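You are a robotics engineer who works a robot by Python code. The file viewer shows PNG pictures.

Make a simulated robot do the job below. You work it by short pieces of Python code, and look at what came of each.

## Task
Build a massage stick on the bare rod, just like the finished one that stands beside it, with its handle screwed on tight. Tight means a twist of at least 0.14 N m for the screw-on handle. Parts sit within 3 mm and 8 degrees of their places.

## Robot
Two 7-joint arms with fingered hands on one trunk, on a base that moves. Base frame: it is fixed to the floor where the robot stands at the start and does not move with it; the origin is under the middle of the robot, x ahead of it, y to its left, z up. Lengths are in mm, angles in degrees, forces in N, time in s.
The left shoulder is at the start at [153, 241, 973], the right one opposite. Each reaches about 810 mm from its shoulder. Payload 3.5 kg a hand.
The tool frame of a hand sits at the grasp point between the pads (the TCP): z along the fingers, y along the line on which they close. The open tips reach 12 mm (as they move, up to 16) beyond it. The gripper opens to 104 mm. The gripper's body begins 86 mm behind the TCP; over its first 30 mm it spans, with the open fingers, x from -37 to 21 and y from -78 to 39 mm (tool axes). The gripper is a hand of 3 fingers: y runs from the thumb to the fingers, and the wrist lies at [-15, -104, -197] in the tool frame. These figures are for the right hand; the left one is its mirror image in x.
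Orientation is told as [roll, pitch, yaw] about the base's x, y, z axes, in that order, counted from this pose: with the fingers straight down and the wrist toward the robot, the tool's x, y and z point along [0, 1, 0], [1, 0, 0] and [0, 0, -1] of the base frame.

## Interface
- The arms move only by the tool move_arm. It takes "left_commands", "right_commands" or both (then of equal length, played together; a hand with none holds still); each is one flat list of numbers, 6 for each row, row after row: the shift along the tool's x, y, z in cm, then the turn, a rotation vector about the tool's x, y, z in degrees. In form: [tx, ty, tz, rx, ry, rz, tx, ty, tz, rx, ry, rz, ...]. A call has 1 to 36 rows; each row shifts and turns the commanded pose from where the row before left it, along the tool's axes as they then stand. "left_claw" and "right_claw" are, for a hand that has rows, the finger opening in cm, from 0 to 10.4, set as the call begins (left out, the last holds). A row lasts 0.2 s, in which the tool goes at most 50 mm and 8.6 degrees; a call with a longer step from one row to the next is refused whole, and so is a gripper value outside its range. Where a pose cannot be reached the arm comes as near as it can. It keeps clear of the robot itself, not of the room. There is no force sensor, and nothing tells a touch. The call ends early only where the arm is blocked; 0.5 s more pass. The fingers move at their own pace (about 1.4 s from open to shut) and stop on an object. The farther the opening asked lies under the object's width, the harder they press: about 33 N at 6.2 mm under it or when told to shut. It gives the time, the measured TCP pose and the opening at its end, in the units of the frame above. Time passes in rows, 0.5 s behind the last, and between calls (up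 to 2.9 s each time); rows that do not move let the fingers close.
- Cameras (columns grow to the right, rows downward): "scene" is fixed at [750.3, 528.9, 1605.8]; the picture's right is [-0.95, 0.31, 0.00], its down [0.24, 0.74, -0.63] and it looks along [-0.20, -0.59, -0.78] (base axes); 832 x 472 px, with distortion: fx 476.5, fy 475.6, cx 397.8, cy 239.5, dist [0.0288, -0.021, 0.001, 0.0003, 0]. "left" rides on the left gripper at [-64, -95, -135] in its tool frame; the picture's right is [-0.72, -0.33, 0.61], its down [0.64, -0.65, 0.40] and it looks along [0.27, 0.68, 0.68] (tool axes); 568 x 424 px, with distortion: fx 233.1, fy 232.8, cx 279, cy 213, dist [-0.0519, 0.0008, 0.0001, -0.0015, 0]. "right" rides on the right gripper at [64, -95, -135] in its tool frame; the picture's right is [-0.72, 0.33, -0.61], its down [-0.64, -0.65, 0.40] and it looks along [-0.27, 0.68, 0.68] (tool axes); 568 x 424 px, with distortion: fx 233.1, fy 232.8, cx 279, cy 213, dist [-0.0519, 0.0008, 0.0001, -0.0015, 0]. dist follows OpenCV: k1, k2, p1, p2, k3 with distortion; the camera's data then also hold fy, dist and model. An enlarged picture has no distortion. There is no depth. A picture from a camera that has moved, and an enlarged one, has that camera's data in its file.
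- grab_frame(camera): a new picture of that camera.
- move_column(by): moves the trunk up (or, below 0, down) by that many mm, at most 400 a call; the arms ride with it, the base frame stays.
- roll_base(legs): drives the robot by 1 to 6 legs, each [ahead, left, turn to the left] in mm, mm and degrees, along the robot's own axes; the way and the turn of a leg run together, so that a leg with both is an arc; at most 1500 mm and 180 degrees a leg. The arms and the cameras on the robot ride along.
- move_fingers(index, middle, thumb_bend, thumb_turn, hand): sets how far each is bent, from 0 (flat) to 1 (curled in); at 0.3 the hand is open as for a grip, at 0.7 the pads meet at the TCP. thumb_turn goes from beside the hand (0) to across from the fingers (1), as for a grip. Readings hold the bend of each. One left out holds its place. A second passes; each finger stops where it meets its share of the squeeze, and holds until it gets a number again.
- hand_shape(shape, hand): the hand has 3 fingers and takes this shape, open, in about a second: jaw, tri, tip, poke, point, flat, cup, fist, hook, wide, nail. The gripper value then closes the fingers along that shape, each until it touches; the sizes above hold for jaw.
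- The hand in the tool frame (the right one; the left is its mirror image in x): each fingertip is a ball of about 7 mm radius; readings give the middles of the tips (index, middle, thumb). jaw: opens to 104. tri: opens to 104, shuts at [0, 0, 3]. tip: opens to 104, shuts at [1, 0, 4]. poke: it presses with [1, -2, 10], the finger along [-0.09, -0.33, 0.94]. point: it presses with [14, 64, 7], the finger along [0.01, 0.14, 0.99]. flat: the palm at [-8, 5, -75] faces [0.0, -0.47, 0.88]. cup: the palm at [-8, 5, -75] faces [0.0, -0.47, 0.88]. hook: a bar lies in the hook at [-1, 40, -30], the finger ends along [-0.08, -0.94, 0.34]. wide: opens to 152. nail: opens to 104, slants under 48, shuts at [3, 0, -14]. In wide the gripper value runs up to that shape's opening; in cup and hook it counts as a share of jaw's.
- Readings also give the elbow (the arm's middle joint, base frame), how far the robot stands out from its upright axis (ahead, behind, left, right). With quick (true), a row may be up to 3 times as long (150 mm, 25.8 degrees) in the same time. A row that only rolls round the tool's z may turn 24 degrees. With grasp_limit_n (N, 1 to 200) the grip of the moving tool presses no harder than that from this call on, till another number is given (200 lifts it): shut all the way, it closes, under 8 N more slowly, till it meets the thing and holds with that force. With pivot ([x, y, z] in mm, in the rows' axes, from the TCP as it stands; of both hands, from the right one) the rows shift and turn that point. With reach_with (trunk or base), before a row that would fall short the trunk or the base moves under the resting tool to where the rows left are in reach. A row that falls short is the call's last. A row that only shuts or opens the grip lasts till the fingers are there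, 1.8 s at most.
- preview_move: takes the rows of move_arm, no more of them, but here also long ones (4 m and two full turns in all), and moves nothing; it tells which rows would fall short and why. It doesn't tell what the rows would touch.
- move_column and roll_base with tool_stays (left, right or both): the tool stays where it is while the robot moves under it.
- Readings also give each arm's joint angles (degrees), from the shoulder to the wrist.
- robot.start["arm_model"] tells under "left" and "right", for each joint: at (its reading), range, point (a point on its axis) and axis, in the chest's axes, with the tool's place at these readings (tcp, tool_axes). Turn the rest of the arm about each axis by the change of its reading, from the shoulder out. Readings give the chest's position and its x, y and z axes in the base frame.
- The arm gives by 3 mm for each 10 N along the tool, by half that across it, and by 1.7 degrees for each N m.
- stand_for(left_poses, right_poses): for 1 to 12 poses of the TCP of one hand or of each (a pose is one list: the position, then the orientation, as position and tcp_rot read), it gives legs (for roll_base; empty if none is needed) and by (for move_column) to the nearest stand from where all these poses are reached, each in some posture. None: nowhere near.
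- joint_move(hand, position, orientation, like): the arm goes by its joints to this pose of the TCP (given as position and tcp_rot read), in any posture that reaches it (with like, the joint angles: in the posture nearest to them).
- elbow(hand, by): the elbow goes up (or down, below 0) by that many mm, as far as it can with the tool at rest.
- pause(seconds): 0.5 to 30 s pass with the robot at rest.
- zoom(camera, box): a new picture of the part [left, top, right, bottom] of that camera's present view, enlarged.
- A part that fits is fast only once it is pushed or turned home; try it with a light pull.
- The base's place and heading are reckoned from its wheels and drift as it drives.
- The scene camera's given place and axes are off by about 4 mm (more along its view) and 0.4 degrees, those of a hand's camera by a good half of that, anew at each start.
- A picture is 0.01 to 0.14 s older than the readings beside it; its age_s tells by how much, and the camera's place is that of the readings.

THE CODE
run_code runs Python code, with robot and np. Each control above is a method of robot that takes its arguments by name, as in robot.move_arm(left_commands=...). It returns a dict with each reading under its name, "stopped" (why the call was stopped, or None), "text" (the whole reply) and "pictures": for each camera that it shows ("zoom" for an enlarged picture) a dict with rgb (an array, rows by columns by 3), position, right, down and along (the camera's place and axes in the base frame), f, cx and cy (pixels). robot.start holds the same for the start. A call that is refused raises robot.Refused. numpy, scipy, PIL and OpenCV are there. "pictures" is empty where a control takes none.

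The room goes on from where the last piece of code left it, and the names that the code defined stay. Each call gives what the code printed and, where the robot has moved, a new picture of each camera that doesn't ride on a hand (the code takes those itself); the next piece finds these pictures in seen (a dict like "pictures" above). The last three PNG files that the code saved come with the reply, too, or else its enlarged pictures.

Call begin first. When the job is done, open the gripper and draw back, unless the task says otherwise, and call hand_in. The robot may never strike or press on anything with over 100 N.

Request:
begin()

```text
The code runs in /workdir/runs/start0.
clock: 0.0
left_position: [404.5, 207.8, 1075.6]
left_tcp_rot: [0.0, -0.1, 0.1]
left_width: 103.6
left_shape: jaw
left_bend: [0.3, 0.3, 0.3, 0.97]
left_fingertips: [[-6.3, 58.0, 3.6], [11.3, 58.6, 4.3], [0.1, -59.0, 1.7]]
left_joint angles: [151.5, 50.2, -60.9, 121.4, 108.9, -115.2, 75.9]
left_elbow: [307.0, 455.2, 1120.2]
right_position: [510.4, -217.7, 1142.1]
right_tcp_rot: [0.0, 0.0, 0.1]
right_width: 103.6
right_shape: jaw
right_bend: [0.3, 0.3, 0.3, 0.97]
right_fingertips: [[5.9, 58.0, 2.5], [-10.7, 58.9, 3.5], [-0.4, -58.8, 1.7]]
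right_joint angles: [150.7, 40.1, -65.9, 91.6, 92.3, -115.2, 52.3]
right_elbow: [338.9, -416.8, 1136.0]
trunk travel left (down, up): [-75.0, 679.0]
robot x, y, heading: [-2.5, 1.1, -0.0]
stands out: [588.0, 240.0, 528.0, 490.0]
chest position: [134.4, -0.3, 980.1]
chest axes: [[0.9282, 0.0, -0.3722], [0.0, 1.0, 0.0], [0.3722, 0.0, 0.9282]]
at 0 s; pictures: scene
```

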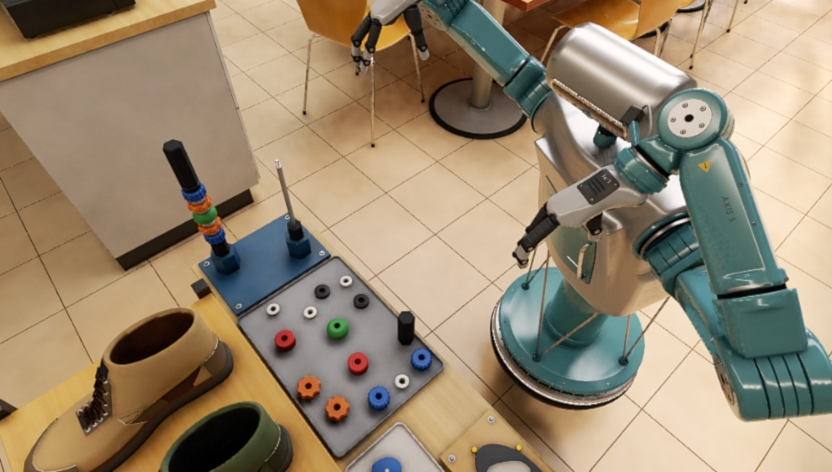

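```python
print(robot.start.keys())
print(robot.start['arm_model'])
from PIL import Image
def save(p,name):
    Image.fromarray(p['rgb']).save(name)
z1=robot.zoom(camera='scene',box=[140,125,320,305])['pictures']['zoom']
z2=robot.zoom(camera='scene',box=[230,240,460,470])['pictures']['zoom']
save(z1,'a.png');save(z2,'b.png')
for k,v in z1.items():
    if k!='rgb': print(k,v)
print(z1['rgb'].shape)
print({k:v for k,v in robot.start['pictures']['scene'].items() if k!='rgb'})
```

```text
dict_keys(['stopped', 'text', 'clock', 'left_position', 'left_tcp_rot', 'left_width', 'left_shape', 'left_bend', 'left_fingertips', 'left_joint angles', 'left_elbow', 'right_position', 'right_tcp_rot', 'right_width', 'right_shape', 'right_bend', 'right_fingertips', 'right_joint angles', 'right_elbow', 'trunk travel left (down, up)', 'robot x, y, heading', 'stands out', 'chest position', 'chest axes', 'pictures', 'arm_model'])
{'left': {'at': [151.45, 50.24, -60.92, 121.42, 108.95, -115.17, 75.89], 'range': [[-66.0, 170.0], [-23.0, 147.0], [-147.0, 147.0], [2.0, 144.0], [-164.0, 164.0], [-115.0, 115.0], [-172.0, 172.0]], 'point': [[20.0, 173.5, 0.0], [20.0, 240.5, 0.0], [47.7, 310.1, 50.8], [109.1, 456.3, 193.1], [92.8, 388.6, 255.6], [45.5, 222.4, 333.0], [92.6, 222.4, 304.5]], 'axis': [[0.0, -1.0, 0.0], [-0.8784, 0.0, 0.4779], [-0.3057, -0.7687, -0.5618], [0.9462, -0.3109, -0.0894], [0.2498, 0.8777, -0.4089], [-0.5017, -0.2439, -0.83], [-0.8558, 0.0, 0.5173]], 'slides': [False, False, False, False, False, False, False], 'tcp': [215.9, 207.3, 188.8], 'tool_axes': [[0.0, 1.0, 0.0], [0.9282, 0.0, 0.3722], [0.3722, 0.0, -0.9282]]}, 'right': {'at': [150.66, 40.12, -65.94, 91.59, 92.27, -115.16, 52.25], 'range': [[-66.0, 170.0], [-23.0, 147.0], [-147.0, 147.0], [2.0, 144.0], [-164.0, 164.0], [-115.0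, 115.0], [-172.0, 172.0]], 'point': [[20.0, -173.5, 0.0], [20.0, -240.5, 0.0], [53.9, -298.8, 60.3], [131.1, -414.8, 221.5], [134.9, -369.0, 303.1], [120.2, -233.5, 434.4], [167.3, -233.5, 406.0]], 'axis': [[0.0, -1.0, 0.0], [0.8718, 0.0, -0.4899], [0.3746, -0.6444, 0.6666], [-0.9248, -0.3117, 0.2184], [-0.0774, 0.7158, 0.694], [0.4089, -0.612, 0.6769], [0.8559, -0.0001, -0.5172]], 'slides': [False, False, False, False, False, False, False], 'tcp': [290.6, -218.4, 290.2], 'tool_axes': [[0.0, 1.0, -0.0003], [0.9281, 0.0001, 0.3723], [0.3723, -0.0002, -0.9281]]}}
position [ 750.3  528.9 1605.8]
right [-0.9494  0.3141  0.    ]
down [ 0.245   0.7404 -0.6259]
along [-0.1966 -0.5942 -0.7799]
f 1253.1
cx 854.9
cy 301.2
age_s 0.124
(474, 832, 3)
{'position': array([ 750.3,  528.9, 1605.8]), 'right': array([-0.9494,  0.3141,  0.    ]), 'down': array([ 0.245 ,  0.7404, -0.6259]), 'along': array([-0.1966, -0.5942, -0.7799]), 'f': 476.5, 'cx': 397.8, 'cy': 239.5, 'fy': 475.6, 'dist': array([ 0.0288, -0.021 ,  0.001 ,  0.0003,  0.    ]), 'model': 'radial', 'age_s': 0.124}
at 0 s; pictures: a.png, b.png
```

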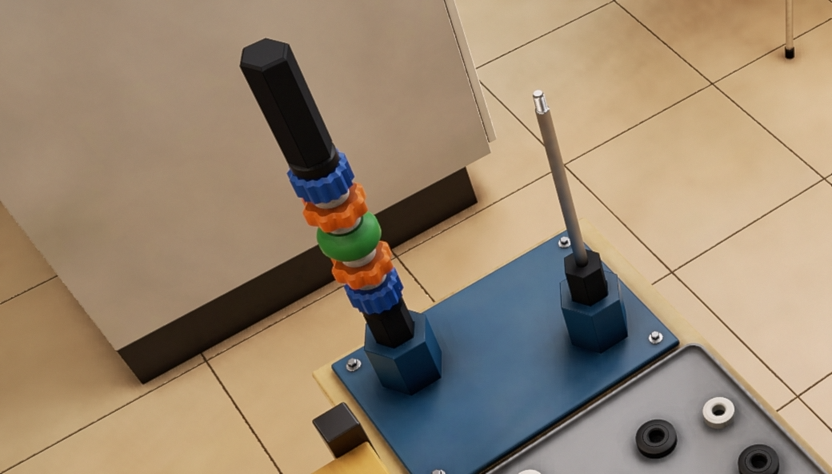

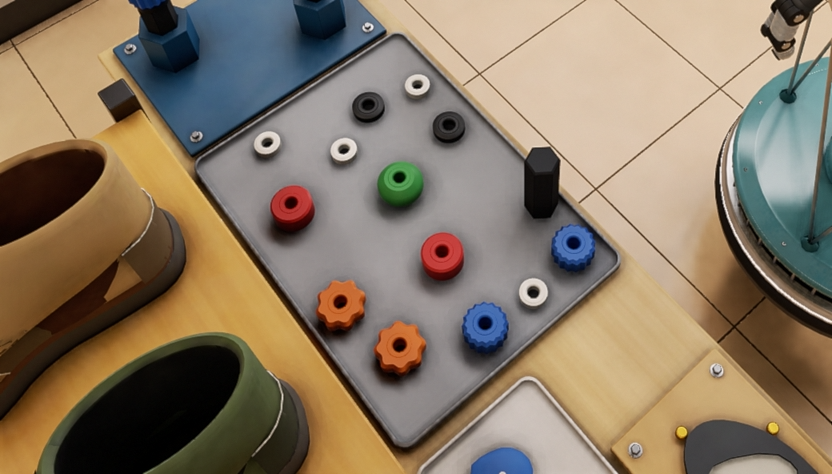

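```python
z1=robot.zoom(camera='scene',box=[170,170,250,260])['pictures']['zoom']
save(z1,'a.png')
l=robot.grab_frame(camera='left')['pictures']['left']
r=robot.grab_frame(camera='right')['pictures']['right']
save(l,'b.png');save(r,'c.png')
print({k:v for k,v in l.items() if k!='rgb'})
print({k:v for k,v in r.items() if k!='rgb'})
```

```text
{'position': array([ 309.4,  143.2, 1211.6]), 'right': array([-0.3261, -0.7181, -0.6148]), 'down': array([-0.6528,  0.6415, -0.403 ]), 'along': array([ 0.6839,  0.2699, -0.6779]), 'f': 233.1, 'cx': 279.0, 'cy': 213.0, 'fy': 232.8, 'dist': array([-0.0519,  0.0008,  0.0001, -0.0015,  0.    ]), 'model': 'radial', 'age_s': 0.108}
{'position': array([ 416.9, -154.8, 1278. ]), 'right': array([ 0.3248, -0.72  ,  0.6133]), 'down': array([-0.6525, -0.64  , -0.4058]), 'along': array([ 0.6847, -0.2684, -0.6776]), 'f': 233.1, 'cx': 279.0, 'cy': 213.0, 'fy': 232.8, 'dist': array([-0.0519,  0.0008,  0.0001, -0.0015,  0.    ]), 'model': 'radial', 'age_s': 0.126}
at 0 s; pictures: a.png, b.png, c.png
```

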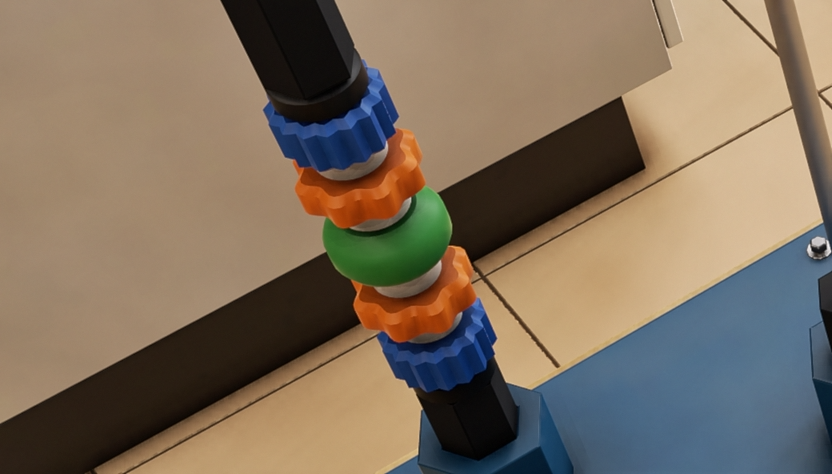

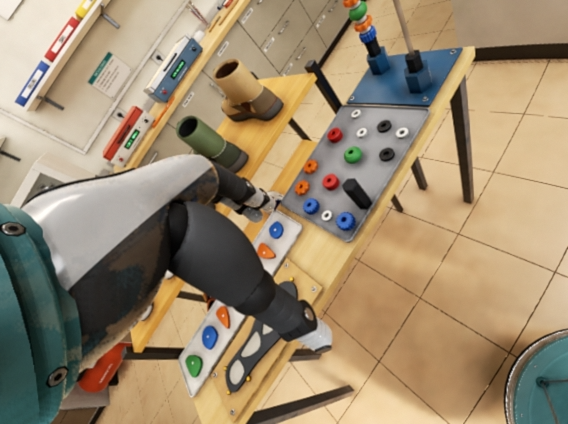

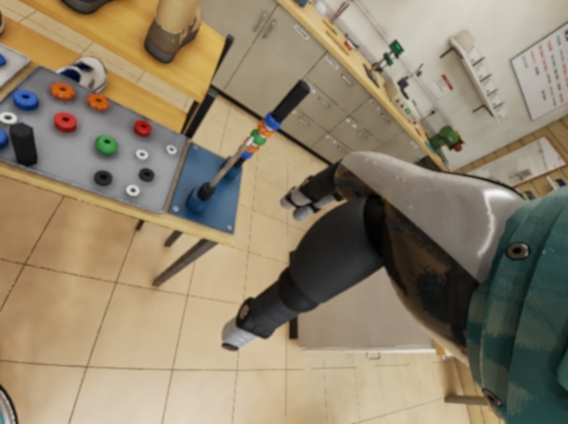

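```python
import cv2
def ray(p,u,v):
    if 'dist' in p and p.get('dist') is not None:
        K=np.array([[p['f'],0,p['cx']],[0,p.get('fy',p['f']),p['cy']],[0,0,1.]])
        x,y=cv2.undistortPoints(np.array([[[u,v]]],float),K,np.array(p['dist'],float))[0,0]
    else:
        x=(u-p['cx'])/p['f'];y=(v-p['cy'])/p['f']
    d=np.array(p['right'])*x+np.array(p['down'])*y+np.array(p['along'])
    return np.array(p['position'],float),d/np.linalg.norm(d)
def proj(p,P):
    P=np.atleast_2d(np.array(P,float))-np.array(p['position'])
    c=np.stack([P@np.array(p['right']),P@np.array(p['down']),P@np.array(p['along'])],1)
    if 'dist' in p and p.get('dist') is not None:
        K=np.array([[p['f'],0,p['cx']],[0,p.get('fy',p['f']),p['cy']],[0,0,1.]])
        return cv2.projectPoints(c,np.zeros(3),np.zeros(3),K,np.array(p['dist'],float))[0][:,0]
    return np.stack([c[:,0]/c[:,2]*p['f']+p['cx'],c[:,1]/c[:,2]*p['f']+p['cy']],1)
def tri(obs):
    A=np.zeros((3,3));b=np.zeros(3);rs=[]
    for p,u,v in obs:
        o,d=ray(p,u,v);M=np.eye(3)-np.outer(d,d);A+=M;b+=M@o;rs.append((o,M))
    X=np.linalg.solve(A,b)
    return X,[round(float(np.linalg.norm(M@(X-o))),1) for o,M in rs]
def onz(p,u,v,z):
    o,d=ray(p,u,v);return o+d*(z-o[2])/d[2]
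def zoom(cam,box,name=None):
    p=robot.zoom(camera=cam,box=[int(b) for b in box])['pictures']['zoom']
    if name: save(p,name)
    return p
np.set_printoptions(precision=2,suppress=True,linewidth=150)
zr=zoom('right',[170,70,330,240],'a.png')
zl=zoom('left',[270,0,490,250],'b.png')
zr2=zoom('right',[0,60,200,220],'c.png')
zs1=zoom('scene',[140,125,320,305]);zs2=zoom('scene',[230,240,460,470])
```

```text
at 0 s; pictures: a.png, b.png, c.png
```

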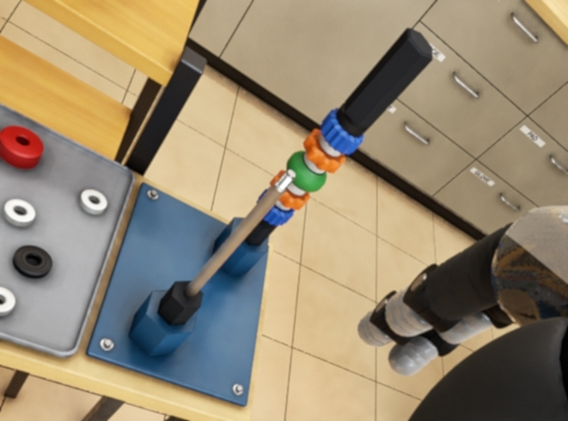

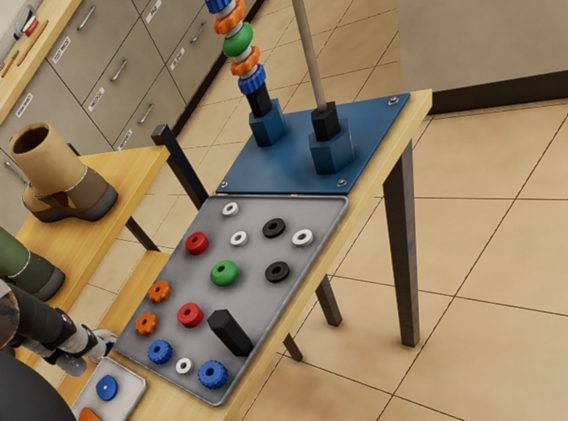

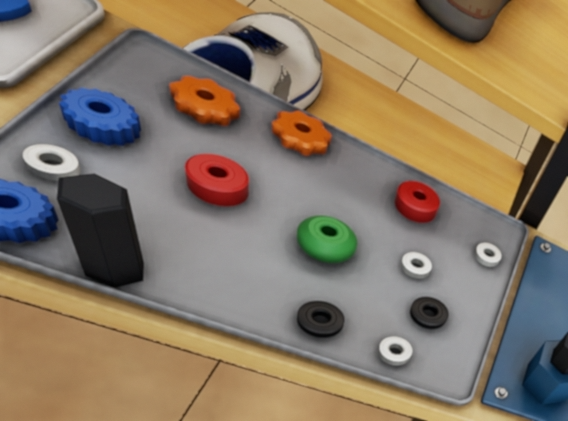

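```python
pts={
'w1':[(zs2,266.5,142),(zl,230.5,208),(zr2,488,253)],
'w2':[(zs2,343,149),(zl,238.5,238),(zr2,416,263)],
'w3':[(zs2,417,84),(zl,302,236.5),(zr2,395,349)],
'w4':[(zs2,533.5,291),(zl,183,365.5),(zr2,50,159)],
'k1':[(zs2,368,104),(zl,273,227),(zr2,430,310)],
'k2':[(zs2,449,124),(zl,276,270),(zr2,321,316)],
'green':[(zs2,399,177),(zl,223,269),(zr2,329,231)],
'red1':[(zs2,290,202),(zl,195,240),(zr2,419,195)],
'red2':[(zs2,441,250),(zl,188,312),(zr2,218,172)],
'or1':[(zs2,340,301),(zl,157,289),(zr2,303,128)],
'or2':[(zs2,399,344),(zl,145,321),(zr2,205,95)],
'bl1':[(zs2,485,322),(zl,158,349),(zr2,99,107)],
'bl2':[(zs2,574,243),(zl,211,371),(zr2,5,202)],
'htop':[(zs2,542,160),(zl,219,320),(zr2,93,193)],
'rodtop':[(zs1,538,94),(zr,291,174)],
'rodbase':[(zs1,582,262),(zr,191,291),(zl,323,109)],
'fintop':[(zs1,264,54),(zr,417,44)],
'scr1':[(zs1,656,336),(zr,106,344),(zl,342,182)],
'scr2':[(zs1,564,241),(zr,238,388),(zl,393,99)],
}
P={}
for k,o in pts.items():
    X,e=tri(o);P[k]=X;print(k,X,e)
```

```text
w1 [833.33 -11.15 779.24] [0.2, 0.6, 0.6]
w2 [765.01  19.81 778.82] [0.6, 1.0, 0.7]
w3 [679.25 -30.52 779.01] [0.4, 0.7, 0.5]
w4 [636.85 211.37 779.84] [0.9, 1.3, 0.6]
k1 [731.64 -21.86 779.68] [0.9, 1.7, 1.5]
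k2 [661.88  25.44 780.42] [0.6, 0.9, 1.0]
green [721.87  74.08 794.12] [0.2, 1.8, 1.9]
red1 [821.74  67.12 791.9 ] [0.7, 1.5, 1.1]
red2 [703.7  154.92 791.57] [0.8, 1.4, 0.9]
or1 [798.23 169.77 787.02] [0.5, 0.9, 0.9]
or2 [758.63 221.13 786.56] [0.0, 0.3, 0.3]
bl1 [685.61 228.18 791.78] [0.4, 1.1, 0.9]
bl2 [590.52 183.96 790.68] [0.3, 0.5, 0.5]
htop [602.31 130.47 852.04] [1.2, 1.8, 1.1]
rodtop [ 753.51 -145.42 1034.41] [1.4, 1.4]
rodbase [ 754.34 -145.27  860.61] [2.2, 3.3, 1.3]
fintop [ 905.48 -150.86 1103.79] [0.2, 0.2]
scr1 [ 710.09 -119.78  776.41] [0.5, 1.0, 0.6]
scr2 [ 764.03 -247.32  778.17] [0.6, 0.9, 0.3]
at 0 s; pictures: none, as the robot has not moved
```

```python
a=zoom('left',[335,0,430,71],'a.png')
b=zoom('right',[230,90,310,160],'b.png')
c=zoom('scene',[195,210,255,280],'c.png')
```

```text
at 0 s; pictures: a.png, b.png, c.png
```

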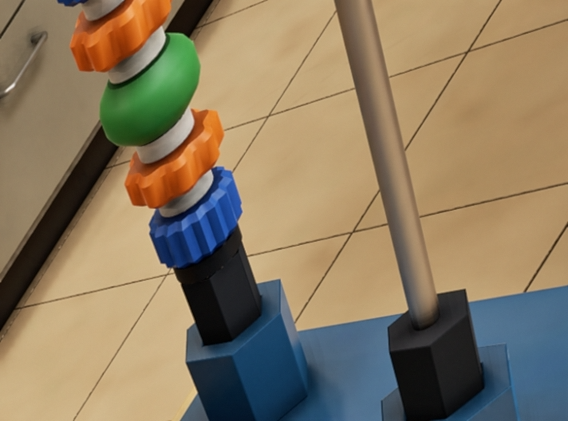

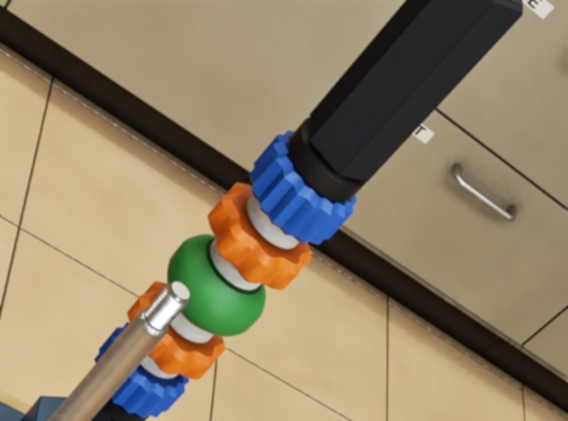

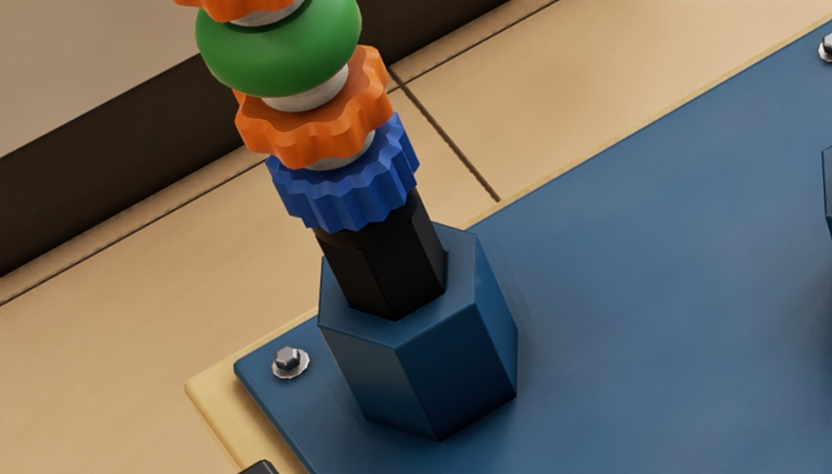

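```python
import time
poses=[[833,-11,780,0,0,0],[590,184,780,0,0,0],[758,221,780,0,0,0],[754,-145,1130,0,0,0],[754,-145,1090,0,0,90],[754,-145,1090,0,0,-60]]
print(robot.stand_for(right_poses=poses)['text'])
print(robot.stand_for(left_poses=poses)['text'])
# table edge
s=robot.start['pictures']['scene']
for uv in [(283,212),(445,360),(550,470),(193,268)]:
    print(onz(s,*uv,769))
```

```text
legs: [[225.0, 75.0, 0.0], [0.0, 0.0, 15.0]]
by: 100.0
legs: [[225.0, -225.0, 0.0], [0.0, 0.0, -15.0]]
by: 100.0
[ 770.17 -272.85  769.  ]
[546.47 193.37 769.  ]
[456.35 421.15 769.  ]
[ 979.95 -172.17  769.  ]
at 0 s; pictures: scene
```

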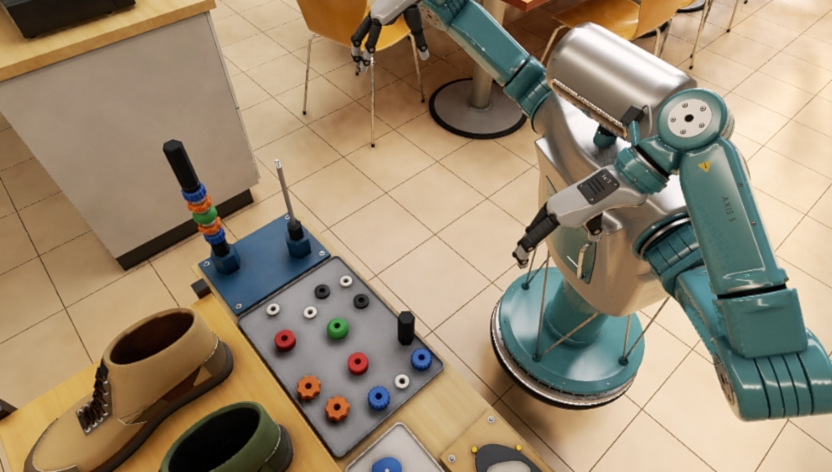

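```python
from scipy.spatial.transform import Rotation as Rot
from scipy.optimize import least_squares
R0=np.array([[0,1,0],[1,0,0],[0,0,-1.]]).T
def rpy2R(r): return Rot.from_euler('xyz',r,degrees=True).as_matrix()@R0
def R2rpy(R): return Rot.from_matrix(R@R0.T).as_euler('xyz',degrees=True)
AM=robot.start['arm_model']
def fk(hand,q):
    m=AM[hand];R=np.eye(3);t=np.zeros(3);pts=[]
    for i in range(7):
        a=np.array(m['axis'][i]);a=a/np.linalg.norm(a);p=np.array(m['point'][i])
        pts.append(R@p+t)
        Ri=Rot.from_rotvec(a*np.radians(q[i]-m['at'][i])).as_matrix()
        t=t+R@(p-Ri@p);R=R@Ri
    return R@np.array(m['tcp'])+t,R@np.array(m['tool_axes']).T,pts
def fkb(hand,q,cp,cA):
    p,R,pts=fk(hand,q);C=np.array(cA).T
    return C@p+cp,C@R,[C@x+cp for x in pts]
S=robot.move_column(by=150)
print(S['text'])
for h in ['left','right']:
    p,R,_=fkb(h,S[h+'_joint angles'],np.array(S['chest position']),S['chest axes']);print(p,R2rpy(R))
```

```text
clock: 2.3
left_position: [405.8, 207.6, 1224.5]
left_tcp_rot: [0.1, 0.3, 0.0]
left_width: 103.6
left_shape: jaw
left_bend: [0.3, 0.3, 0.3, 0.97]
left_fingertips: [[-6.3, 58.0, 3.6], [11.3, 58.6, 4.3], [0.1, -59.0, 1.7]]
left_joint angles: [132.2, 46.5, -59.6, 113.6, 96.9, -115.5, 67.6]
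left_elbow: [277.6, 441.9, 1252.3]
right_position: [513.1, -218.4, 1290.1]
right_tcp_rot: [0.0, 0.4, 0.0]
right_width: 103.6
right_shape: jaw
right_bend: [0.3, 0.3, 0.3, 0.97]
right_fingertips: [[5.9, 58.0, 2.5], [-10.7, 58.9, 3.5], [-0.4, -58.8, 1.7]]
right_joint angles: [132.5, 33.1, -60.0, 79.2, 79.5, -115.3, 42.5]
right_elbow: [311.6, -384.9, 1272.4]
trunk travel left (down, up): [-225.0, 529.0]
robot x, y, heading: [-2.4, 1.1, -0.0]
stands out: [589.0, 240.0, 515.0, 461.0]
chest position: [72.4, 0.0, 1127.8]
chest axes: [[0.9801, 0.0, -0.1987], [0.0, 1.0, 0.0], [0.1987, 0.0, 0.9801]]
[ 406.25  207.19 1225.27] [0.   0.21 0.07]
[ 513.24 -218.55 1290.48] [0.04 0.33 0.  ]
at 2 s; pictures: scene
```

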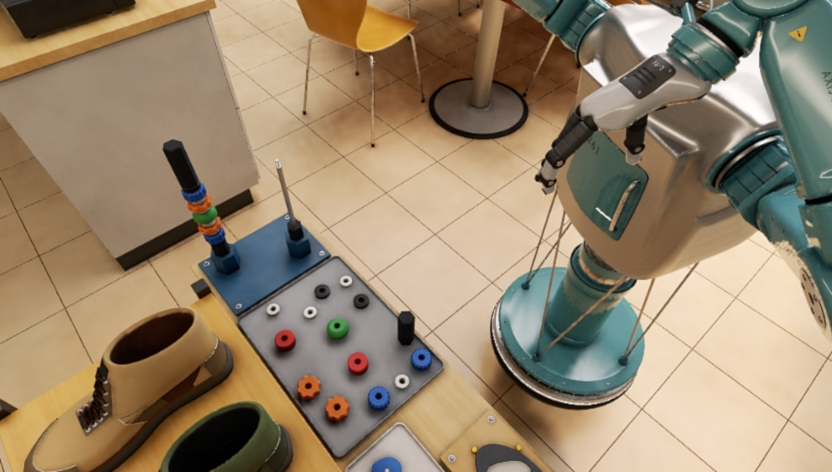

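```python
def ik(hand,P,R,cp,cA,q0,w=0.02):
    rg=np.array(AM[hand]['range']);lo=rg[:,0]+2;hi=rg[:,1]-2
    q0=np.clip(q0,lo+.01,hi-.01)
    def f(q):
        p,Rr,_=fkb(hand,q,cp,cA)
        return np.r_[p-P,3*np.degrees(Rot.from_matrix(Rr@R.T).as_rotvec()),w*(q-q0)]
    s=least_squares(f,q0,bounds=(lo,hi),max_nfev=40)
    return s.x,np.linalg.norm(s.fun[:6])
def chest(bx,by,hd,up):
    bow=np.interp(up,[0,150,300,700],[21.85,11.46,0,0]);x=np.interp(up,[0,150,300,700],[137,75,5,5])
    Rz=Rot.from_euler('z',hd,degrees=True).as_matrix();Ry=Rot.from_euler('y',bow,degrees=True).as_matrix()
    return np.array([bx,by,980+up])+Rz@np.array([x,0,0]),(Rz@Ry).T
q00=np.array([60,30,-30,80,40,-50,0.])
t0=time.time()
for st in [(200,100,23,150),(235,100,23,200),(235,100,23,300),(250,50,10,150),(180,120,15,150)]:
    cp,cA=chest(*st);print(st)
    for k in ['w1','w3','w4','or2','bl2']:
        q,e=ik('right',P[k],rpy2R([0,0,st[2]]),cp,cA,q00);print('  ',k,q.round(),round(e,1))
    q1,e=ik('right',np.array([754,-145,1090]),rpy2R([0,0,st[2]]),cp,cA,q00);print('   rod',q1.round(),round(e,1))
    for sg in (1,-1):
        q=q1;y=st[2]
        while abs(y-st[2])<200:
            y+=sg*10;qn,e=ik('right',np.array([754,-145,1090]),rpy2R([0,0,y]),cp,cA,q)
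            if e>1 or np.abs(qn-q).max()>35: break
            q=qn
        print('   yaw',y-sg*10,q.round())
print(time.time()-t0)
```

```text
(200, 100, 23, 150)
   w1 [ 29.  52. -23. 107.  38. -66.  30.] 0.0
   w3 [ 16.  80. -40. 139.  20. -60.  71.] 0.0
   w4 [  31.   15.  -49.  123.   -4. -100.   50.] 0.1
   or2 [ 43.  16. -40. 103.   8. -89.  42.] 0.0
   bl2 [  27.   18.  -53.  134.   -8. -107.   52.] 0.0
   rod [  43.   68.   21.  119.   77. -113.   21.] 0.0
   yaw 143 [ 157.   61. -143.   71.  147. -113. -111.]
   yaw -17 [  82.   84.  -32.  126.   72. -113.   68.]
(235, 100, 23, 200)
   w1 [ 22.  50. -28. 104.  32. -59.  34.] 0.0
   w3 [ -4.  66. -29. 134.  12. -61.  63.] 0.1
   w4 [ 20.  13. -49. 117. -11. -91.  50.] 0.0
   or2 [ 35.  14. -43.  98.   4. -81.  44.] 0.0
   bl2 [ 12.  14. -51. 127. -17. -95.  48.] 0.0
   rod [  25.   60.   31.  127.   72. -113.   21.] 0.0
   yaw 163 [ 146.   62. -139.   80.  140. -113. -125.]
   yaw -17 [  32.   80.    8.  134.   66. -113.   71.]
(235, 100, 23, 300)
   w1 [ 23.  38. -36.  74.  29. -42.  25.] 0.1
   w3 [ -4.  49. -34. 108.   7. -49.  52.] 0.1
   w4 [ 14.  10. -49.  91. -11. -69.  54.] 0.0
   or2 [ 29.   7. -42.  67.  -0. -57.  43.] 0.0
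   bl2 [  9.  16. -54. 103. -14. -74.  58.] 0.0
   rod [ 51.  99. -54. 124.  74. -53.  34.] 0.0
   yaw 213 [ 113.   53. -125.   80.  114. -113. -169.]
   yaw -117 [ 125.   49. -141.   93.  106. -104.  170.]
(250, 50, 10, 150)
   w1 [ 40.  23. -36. 105.  13. -85.  39.] 0.0
   w3 [ 27.  37. -47. 137.   6. -95.  57.] 0.0
   w4 [  34.  -10.  -63.  102.  -18. -104.   58.] 0.0
   or2 [ 49. -11. -54.  83.  -6. -92.  54.] 0.0
   bl2 [  28.   -8.  -67.  114.  -24. -111.   57.] 0.0
   rod [  85.   56.  -31.  126.   73. -113.   52.] 0.0
   yaw 180 [ 147.   28. -143.   73.  156. -113. -146.]
   yaw -120 [ 152.   24. -137.   88.  129. -113.  168.]
(180, 120, 15, 150)
   w1 [ 43.  40. -32.  96.  32. -70.  30.] 0.0
   w3 [ 20.  58. -31. 132.  25. -73.  53.] 0.1
   w4 [ 33.   7. -49. 115.  -8. -99.  47.] 0.0
   or2 [ 49.   7. -44.  91.   5. -87.  44.] 0.0
   bl2 [  32.   13.  -56.  127.   -7. -107.   54.] 0.0
   rod [  70.   68.  -15.  111.   73. -104.   26.] 0.0
   yaw 135 [ 141.   47. -135.   54.  152. -113. -115.]
   yaw -105 [ 153.   38. -141.   86.  108. -113.  144.]
15.855857849121094
at 2 s; pictures: none, as the robot has not moved
```

```python
S=robot.move_column(by=100)
S=robot.roll_base(legs=[[172,109,0],[0,0,20]])
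print(S['text'])
```

```text
clock: 7.1
left_position: [481.3, 441.0, 1325.8]
left_tcp_rot: [0.0, 0.1, 19.4]
left_width: 103.6
left_shape: jaw
left_bend: [0.3, 0.3, 0.3, 0.97]
left_fingertips: [[-6.3, 58.0, 3.6], [11.3, 58.6, 4.3], [0.1, -59.0, 1.7]]
left_joint angles: [122.1, 44.4, -58.2, 109.9, 90.5, -115.3, 63.2]
left_elbow: [272.3, 606.0, 1341.0]
right_position: [724.2, 74.5, 1391.5]
right_tcp_rot: [0.0, 0.1, 19.3]
right_width: 103.6
right_shape: jaw
right_bend: [0.3, 0.3, 0.3, 0.97]
right_fingertips: [[5.9, 58.0, 2.5], [-10.7, 58.9, 3.5], [-0.4, -58.8, 1.7]]
right_joint angles: [123.1, 28.9, -55.2, 72.7, 71.3, -115.1, 37.0]
right_elbow: [569.7, -136.2, 1371.4]
trunk travel left (down, up): [-326.0, 429.0]
robot x, y, heading: [170.2, 111.9, 19.5]
stands out: [588.0, 240.0, 509.0, 443.0]
chest position: [205.8, 123.5, 1232.3]
chest axes: [[0.9379, 0.3298, -0.1078], [-0.3318, 0.9434, -0.0003], [0.1016, 0.036, 0.9942]]
at 7 s; pictures: scene
```

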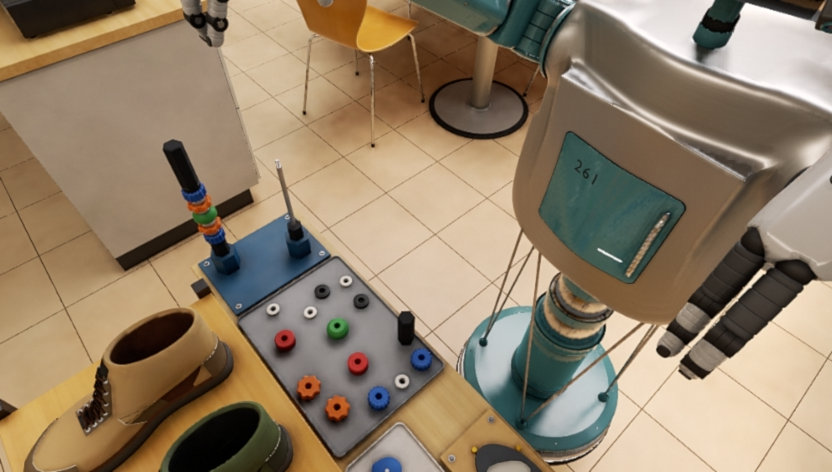

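```python
def upd(r):
    global S
    if 'right_position' in r: S=r
    if r.get('stopped'): print('STOPPED:',r['stopped'])
    return r
def pose(h): return np.array(S[h+'_position'],float),rpy2R(S[h+'_tcp_rot'])
def mkrows(p0,Ra,p1,Rb,step=35,astep=7,ease=True):
    rv=Rot.from_matrix(Ra.T@Rb).as_rotvec()
    n=int(max(1,np.ceil(np.linalg.norm(p1-p0)/step),np.ceil(np.degrees(np.linalg.norm(rv))/astep)))
    rows=[];R=Ra
    for i in range(n):
        rows.append(np.r_[R.T@(p1-p0)/n/10,np.degrees(rv)/n]);R=R@Rot.from_rotvec(rv/n).as_matrix()
    return rows
def send(h,rows,claw=None,**kw):
    r=None
    for i in range(0,len(rows),36):
        a={h+'_commands':[float(x) for x in np.ravel(rows[i:i+36])]}
        if claw is not None and i==0: a[h+'_claw']=claw
        r=upd(robot.move_arm(**a,**kw))
        if r.get('stopped'): break
    return r
def goto(h,p,R=None,step=35,astep=7,claw=None,fix=0,**kw):
    p=np.array(p,float);p0,Ra=pose(h)
    if R is None: R=Ra
    elif np.ndim(R)==1: R=rpy2R(R)
    r=send(h,mkrows(p0,Ra,p,R,step,astep),claw,**kw)
    for i in range(fix):
        p0,Ra=pose(h)
        if r.get('stopped') or (np.linalg.norm(p0-p)<0.35 and np.degrees(Rot.from_matrix(Ra.T@R).magnitude())<0.3): break
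        r=send(h,mkrows(p0,Ra,p,R,step,astep))
    return r
def st(h='right'):
    print(h,S[h+'_position'],S[h+'_tcp_rot'],'w',S[h+'_width'],'q',S[h+'_joint angles'],'chest',S['chest position'],'t',S['clock'])
def grab(cam,name=None):
    r=robot.grab_frame(camera=cam);p=r['pictures'][cam]
    if name: save(p,name)
    return p
r=goto('right',[640,40,1050],[0,0,20]);st();print(r['pictures'].keys())
r=goto('right',[640,40,950],[0,0,20]);st()
g=grab('right','a.png')
```

```text
right [640.0, 41.1, 1049.3] [0.0, -0.2, 19.9] w 103.6 q [93.3, 63.9, -81.7, 139.0, 57.5, -84.6, 74.9] chest [207.3, 122.9, 1227.8] t 9.7
dict_keys([])
right [638.2, 39.1, 949.4] [-0.2, 0.0, 20.4] w 103.7 q [78.6, 63.6, -89.3, 136.7, 37.2, -76.1, 78.8] chest [207.1, 123.0, 1227.8] t 10.8
at 11 s; pictures: scene, a.png
```

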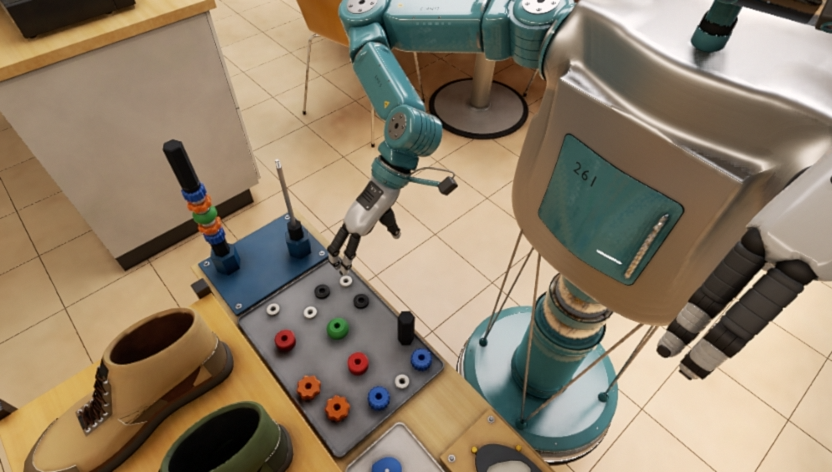

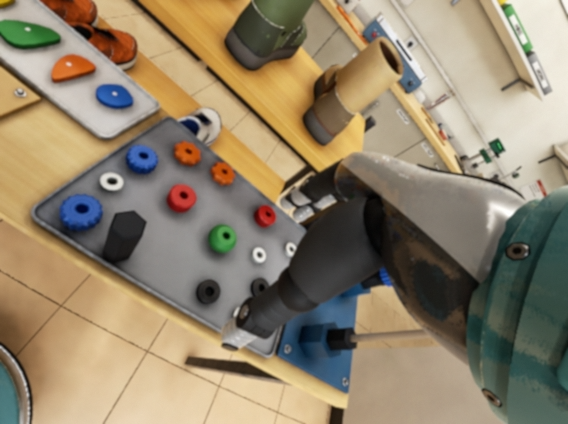

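```python
za=zoom('right',[50,140,170,270],'a.png')
zb=zoom('right',[180,200,300,320],'b.png')
zc=zoom('right',[130,130,250,220],'c.png')
for k in P: print(k,proj(za,P[k])[0],proj(zb,P[k])[0],proj(zc,P[k])[0])
print(za['f'],zb['f'],zc['f'])
```

```text
w1 [864.09 350.71] [467.67 173.46] [759.87 558.32]
w2 [765.93 367.57] [357.06 192.46] [613.62 583.43]
w3 [711.43 560.03] [295.64 409.34] [532.42 870.18]
w4 [301.46 138.27] [-166.34  -65.93] [-78.39 241.81]
k1 [772.5  470.45] [364.46 308.39] [623.41 736.7 ]
k2 [612.59 481.52] [184.26 320.87] [385.16 753.21]
green [664.42 311.81] [242.67 129.63] [462.38 500.36]
red1 [792.98 243.11] [387.53  52.21] [653.92 398.01]
red2 [534.17 186.18] [ 95.89 -11.95] [268.32 313.18]
or1 [660.66 111.19] [238.43 -96.45] [456.77 201.46]
or2 [549.29  49.01] [ 112.93 -166.51] [290.85 108.81]
bl1 [404.65  61.01] [ -50.06 -152.99] [ 75.36 126.7 ]
bl2 [202.54 227.91] [-277.81   35.08] [-225.77  375.36]
htop [357.95 277.34] [-102.69   90.78] [  5.77 449.  ]
rodtop [1570.55  619.12] [1263.75  475.92] [1812.41  958.21]
rodbase [1058.19  632.17] [686.39 490.62] [1049.05  977.65]
fintop [1736.76  306.97] [1451.05  124.18] [2060.05  493.15]
scr1 [854.72 666.12] [457.11 528.88] [ 745.9  1028.24]
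scr2 [1040.52  776.68] [666.48 653.47] [1022.72 1192.96]
711.8 802.1 1060.5
at 11 s; pictures: a.png, b.png, c.png
```

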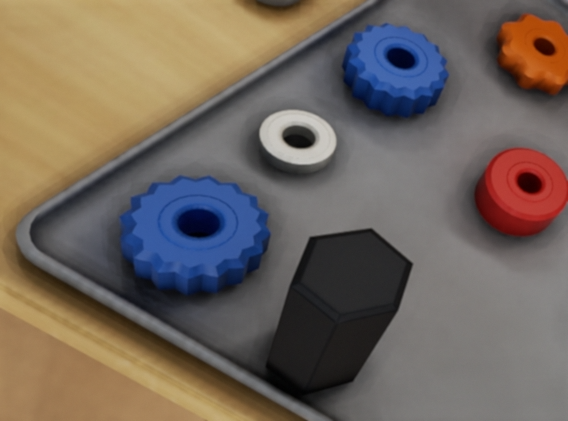

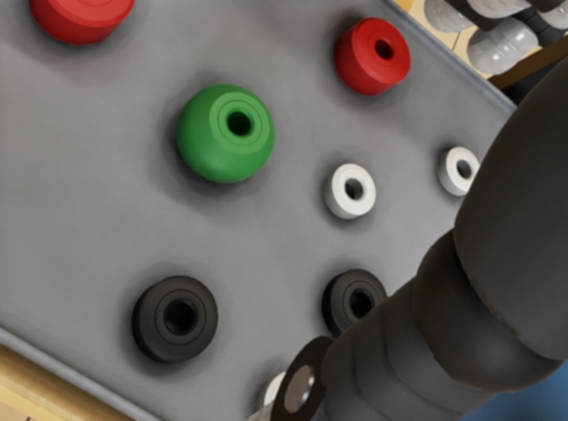

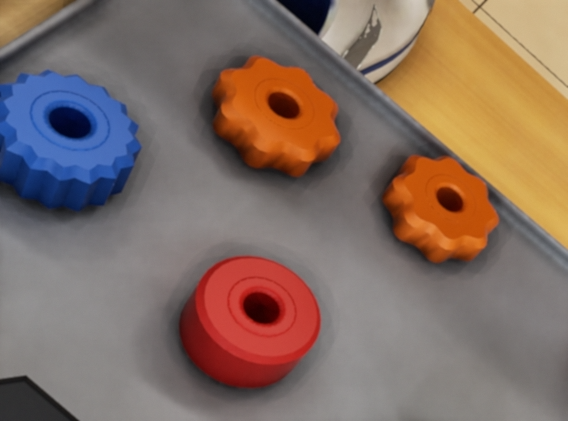

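```python
def dia(p,a,b,z): return round(float(np.linalg.norm(onz(p,*a,z)-onz(p,*b,z))),1)
print('white',dia(za,(260,134),(336,141),779.5),'hole',dia(za,(282,135),(315,138),779.5))
print('blue',dia(za,(121,222),(270,226),791),'hole',dia(za,(176,221),(222,224),791),'chamf',dia(za,(171,221),(226,224),791))
print('black',dia(zb,(141,305),(217,322),780),'hole',dia(zb,(166,313),(195,319),780))
print('green',dia(zb,(177,125),(274,140),783),'hole',dia(zb,(226,121),(252,126),794))
print('orange',dia(zc,(213,90),(340,135),785),'hole',dia(zc,(268,99),(299,109),787))
print('handle',[onz(za,*uv,852)[:2].round(1) for uv in [(308,237),(373,229),(412,263),(396,305),(335,319),(290,288)]])
r=goto('right',[600,-150,1000],[0,0,10]);st()
r=goto('right',[690,-290,940],[0,-20,20]);st()
g=grab('right','a.png')
```

```text
white 24.5 hole 10.7
blue 38.2 hole 11.9 chamf 14.2
black 31.0 hole 11.8
green 45.3 hole 12.0
orange 43.3 hole 10.6
handle [array([597.4, 147.2]), array([613.5, 142.7]), array([617.3, 128.1]), array([606.6, 118.2]), array([591.3, 121.9]), array([586.5, 135.1])]
right [626.4, -38.2, 969.3] [0.3, 0.1, 16.0] w 103.7 q [78.2, 81.9, -86.8, 144.3, 40.8, -70.7, 74.8] chest [207.5, 123.1, 1227.8] t 11.8
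right [687.8, -286.6, 942.2] [-0.2, -19.9, 20.2] w 103.7 q [76.4, 113.9, -105.6, 111.4, 21.2, 2.6, 62.0] chest [207.3, 122.9, 1227.8] t 13.8
at 14 s; pictures: scene, a.png
```

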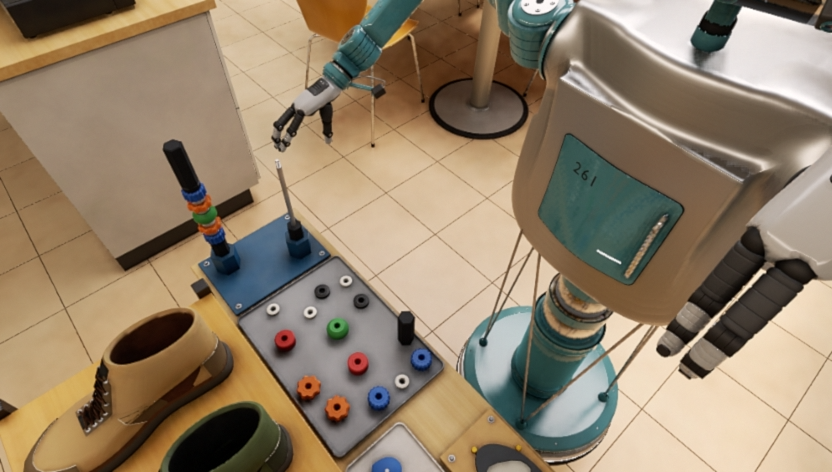

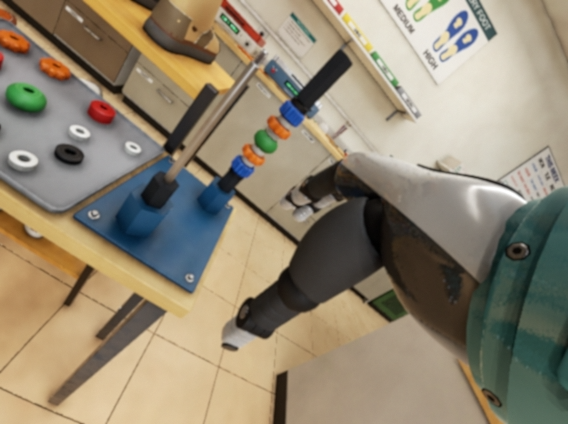

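```python
s1=zoom('right',[215,115,310,195],'a.png')
s2=zoom('right',[260,40,365,135],'b.png')
s3=zoom('right',[215,35,300,100],'c.png')
```

```text
at 14 s; pictures: a.png, b.png, c.png
```

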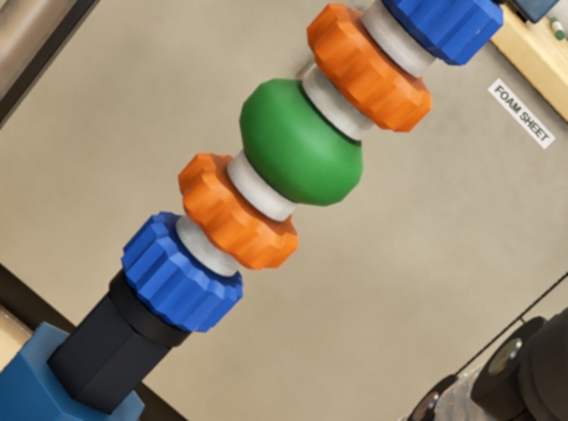

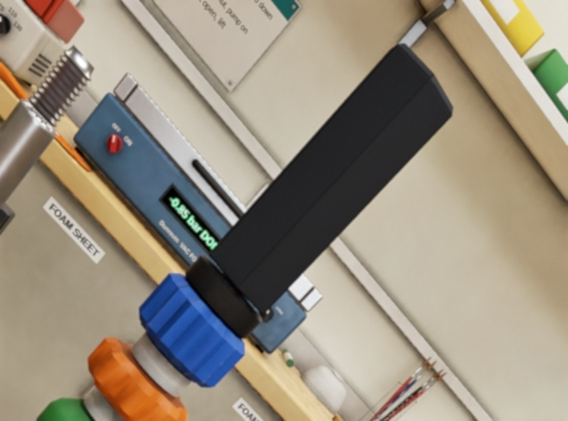

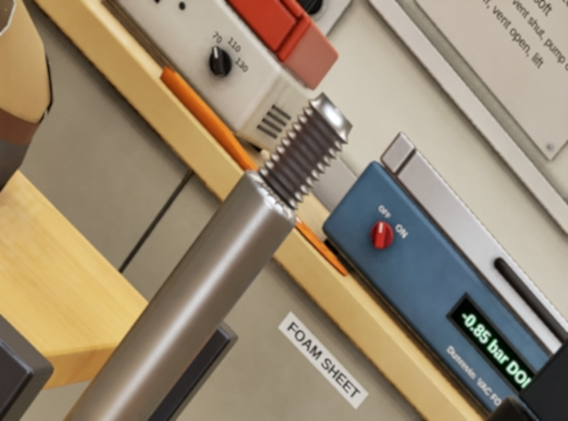

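```python
class Short(Exception): pass
_goto=goto
def goto(h,p,R=None,tol=6,**kw):
    r=_goto(h,p,R,**kw)
    e=np.linalg.norm(pose(h)[0]-np.array(p,float))
    if r.get('stopped') or e>tol:
        print(r['text']);raise Short(f'off by {e:.1f}')
    return r
goto('right',[690,-300,1130],[0,0,20]);st()
upd(robot.roll_base(legs=[[-20,100,0]]));print(S['text'])
```

```text
right [692.2, -300.7, 1131.0] [0.1, 0.3, 19.9] w 103.7 q [8.3, 146.9, -49.7, 104.1, 16.1, 31.5, 109.0] chest [205.9, 124.2, 1231.2] t 15.4
clock: 17.1
left_position: [430.1, 528.1, 1326.0]
left_tcp_rot: [0.1, 0.1, 19.4]
left_width: 103.6
left_shape: jaw
left_bend: [0.3, 0.3, 0.3, 0.97]
left_fingertips: [[-6.3, 58.0, 3.6], [11.3, 58.6, 4.3], [0.1, -59.0, 1.7]]
left_joint angles: [122.2, 44.4, -58.2, 109.8, 90.5, -115.3, 63.2]
left_elbow: [219.6, 694.6, 1346.7]
right_position: [640.1, -213.7, 1130.0]
right_tcp_rot: [0.2, 0.2, 19.9]
right_width: 103.7
right_shape: jaw
right_bend: [0.3, 0.3, 0.3, 0.97]
right_fingertips: [[5.9, 58.0, 2.5], [-10.7, 58.9, 3.5], [-0.4, -58.8, 1.7]]
right_joint angles: [8.4, 146.8, -49.7, 104.2, 16.2, 31.3, 108.8]
right_elbow: [321.9, -178.5, 1470.0]
trunk travel left (down, up): [-325.0, 429.0]
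robot x, y, heading: [116.4, 194.6, 19.5]
stands out: [481.0, 240.0, 508.0, 630.0]
chest position: [155.0, 210.8, 1230.7]
chest axes: [[0.9376, 0.3304, -0.108], [-0.3323, 0.9432, 0.0005], [0.1021, 0.0354, 0.9941]]
at 17 s; pictures: scene
```

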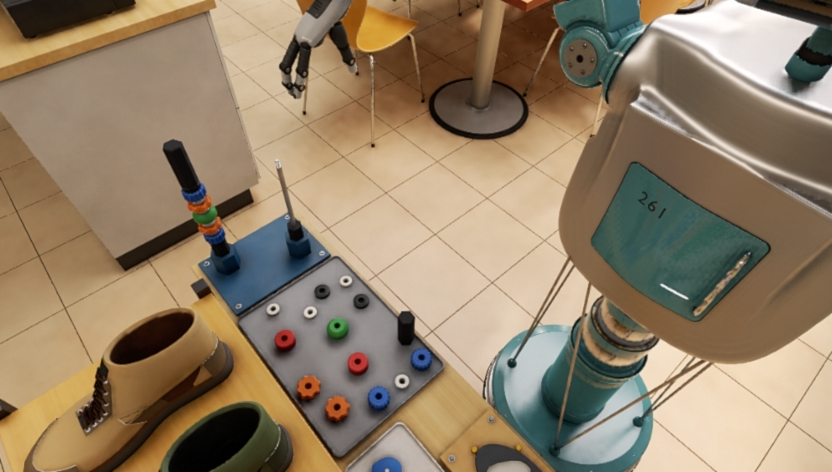

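```python
def ikc(P_,rpy,q0,h='right'):
    R=rpy2R(rpy) if np.ndim(rpy)==1 else rpy
    return ik(h,np.array(P_,float),R,np.array(S['chest position']),S['chest axes'],np.array(q0,float))
qn=[60,55,-45,100,50,-60,40]
for k in ['w1','w3','w4','or2','or1','bl2','k2','htop']:
    q,e=ikc(P[k],[0,0,20],qn);print(k,q.round(),round(e,1))
for pp in [[754,-145,1045],[754,-145,1130],[754,-145,980],[680,0,1060],[600,150,950]]:
    for y in [-10,20]:
        q,e=ikc(pp,[0,0,y],qn);print(pp,y,q.round(),round(e,1))
upd(robot.elbow(hand='right',by=-200));st();print(S['right_elbow'])
```

```text
w1 [ 50.  42. -50.  50.  62. -36.  -1.] 0.0
w3 [ 27.  68. -54.  98.  33. -34.  49.] 0.0
w4 [ 38.  34. -62.  99.  12. -67.  61.] 0.0
or2 [ 52.  25. -61.  68.  26. -53.  45.] 0.0
or1 [ 54.  29. -59.  61.  34. -46.  35.] 0.0
bl2 [ 32.  40. -61. 112.   9. -71.  65.] 0.0
k2 [ 27.  62. -53. 104.  25. -44.  54.] 0.0
htop [ 35.  54. -57. 124.  20. -73.  64.] 0.0
[754, -145, 1045] -10 [ 57.  84. -45. 100.  61. -70.  47.] 0.0
[754, -145, 1045] 20 [ 48.  86. -36.  91.  85. -59.   4.] 0.0
[754, -145, 1130] -10 [ 68.  79. -38.  97.  63. -86.  39.] 0.0
[754, -145, 1130] 20 [ 65.  81. -35.  88.  82. -77.   2.] 0.0
[754, -145, 980] -10 [ 50.  83. -50.  99.  56. -60.  52.] 0.0
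[754, -145, 980] 20 [ 49.  85. -49.  90.  84. -47.   4.] 0.0
[680, 0, 1060] -10 [ 61.  70. -43. 124.  52. -97.  71.] 0.0
[680, 0, 1060] 20 [ 59.  80. -43. 121.  67. -72.  39.] 0.0
[600, 150, 950] -10 [  53.   41.  -60.  129.   25. -113.   91.] 0.0
[600, 150, 950] 20 [ 49.  53. -55. 132.  33. -88.  64.] 0.0
right [640.1, -214.4, 1130.0] [0.1, 0.2, 19.9] w 103.7 q [62.0, 115.2, -51.6, 104.2, -70.3, 56.6, 172.5] chest [153.4, 210.5, 1232.2] t 19.4
[269.9, -300.1, 1306.8]
at 19 s; pictures: scene
```

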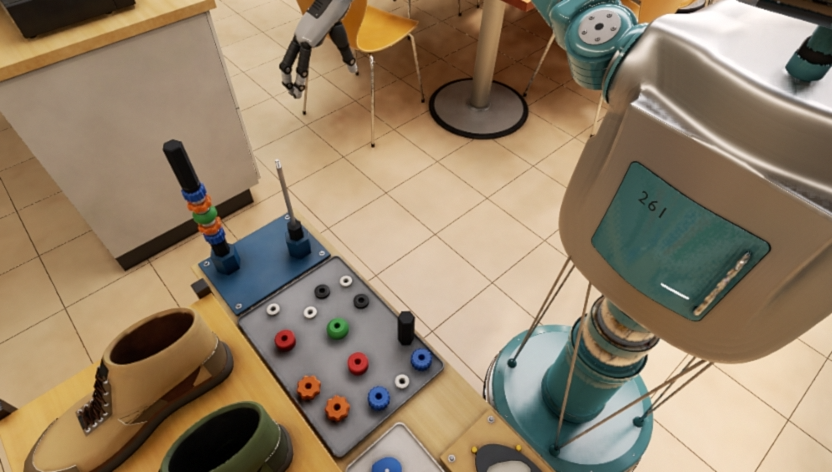

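```python
goto('right',[630,-220,1210],[0,0,15]);st()
q,e=ikc([640,-150,1210],[0,0,10],[70,75,-40,105,65,-85,35]);print(q,e)
upd(robot.joint_move(hand='right',position=[640,-150,1210],orientation=[0,0,10],like=[float(x) for x in q]));st()
```

```text
right [630.1, -216.8, 1212.9] [0.0, 0.3, 15.3] w 103.7 q [44.9, 125.9, -34.0, 99.9, -56.6, 58.4, 172.3] chest [153.4, 210.6, 1232.0] t 20.4
[ 78.92  98.79 -39.12 110.09  90.29 -86.5   22.41] 0.008665464745964064
right [640.4, -149.7, 1209.9] [0.1, -0.1, 9.9] w 103.8 q [75.8, 99.6, -36.2, 109.9, 91.0, -85.8, 22.3] chest [153.9, 212.5, 1230.6] t 24.1
at 24 s; pictures: scene
```

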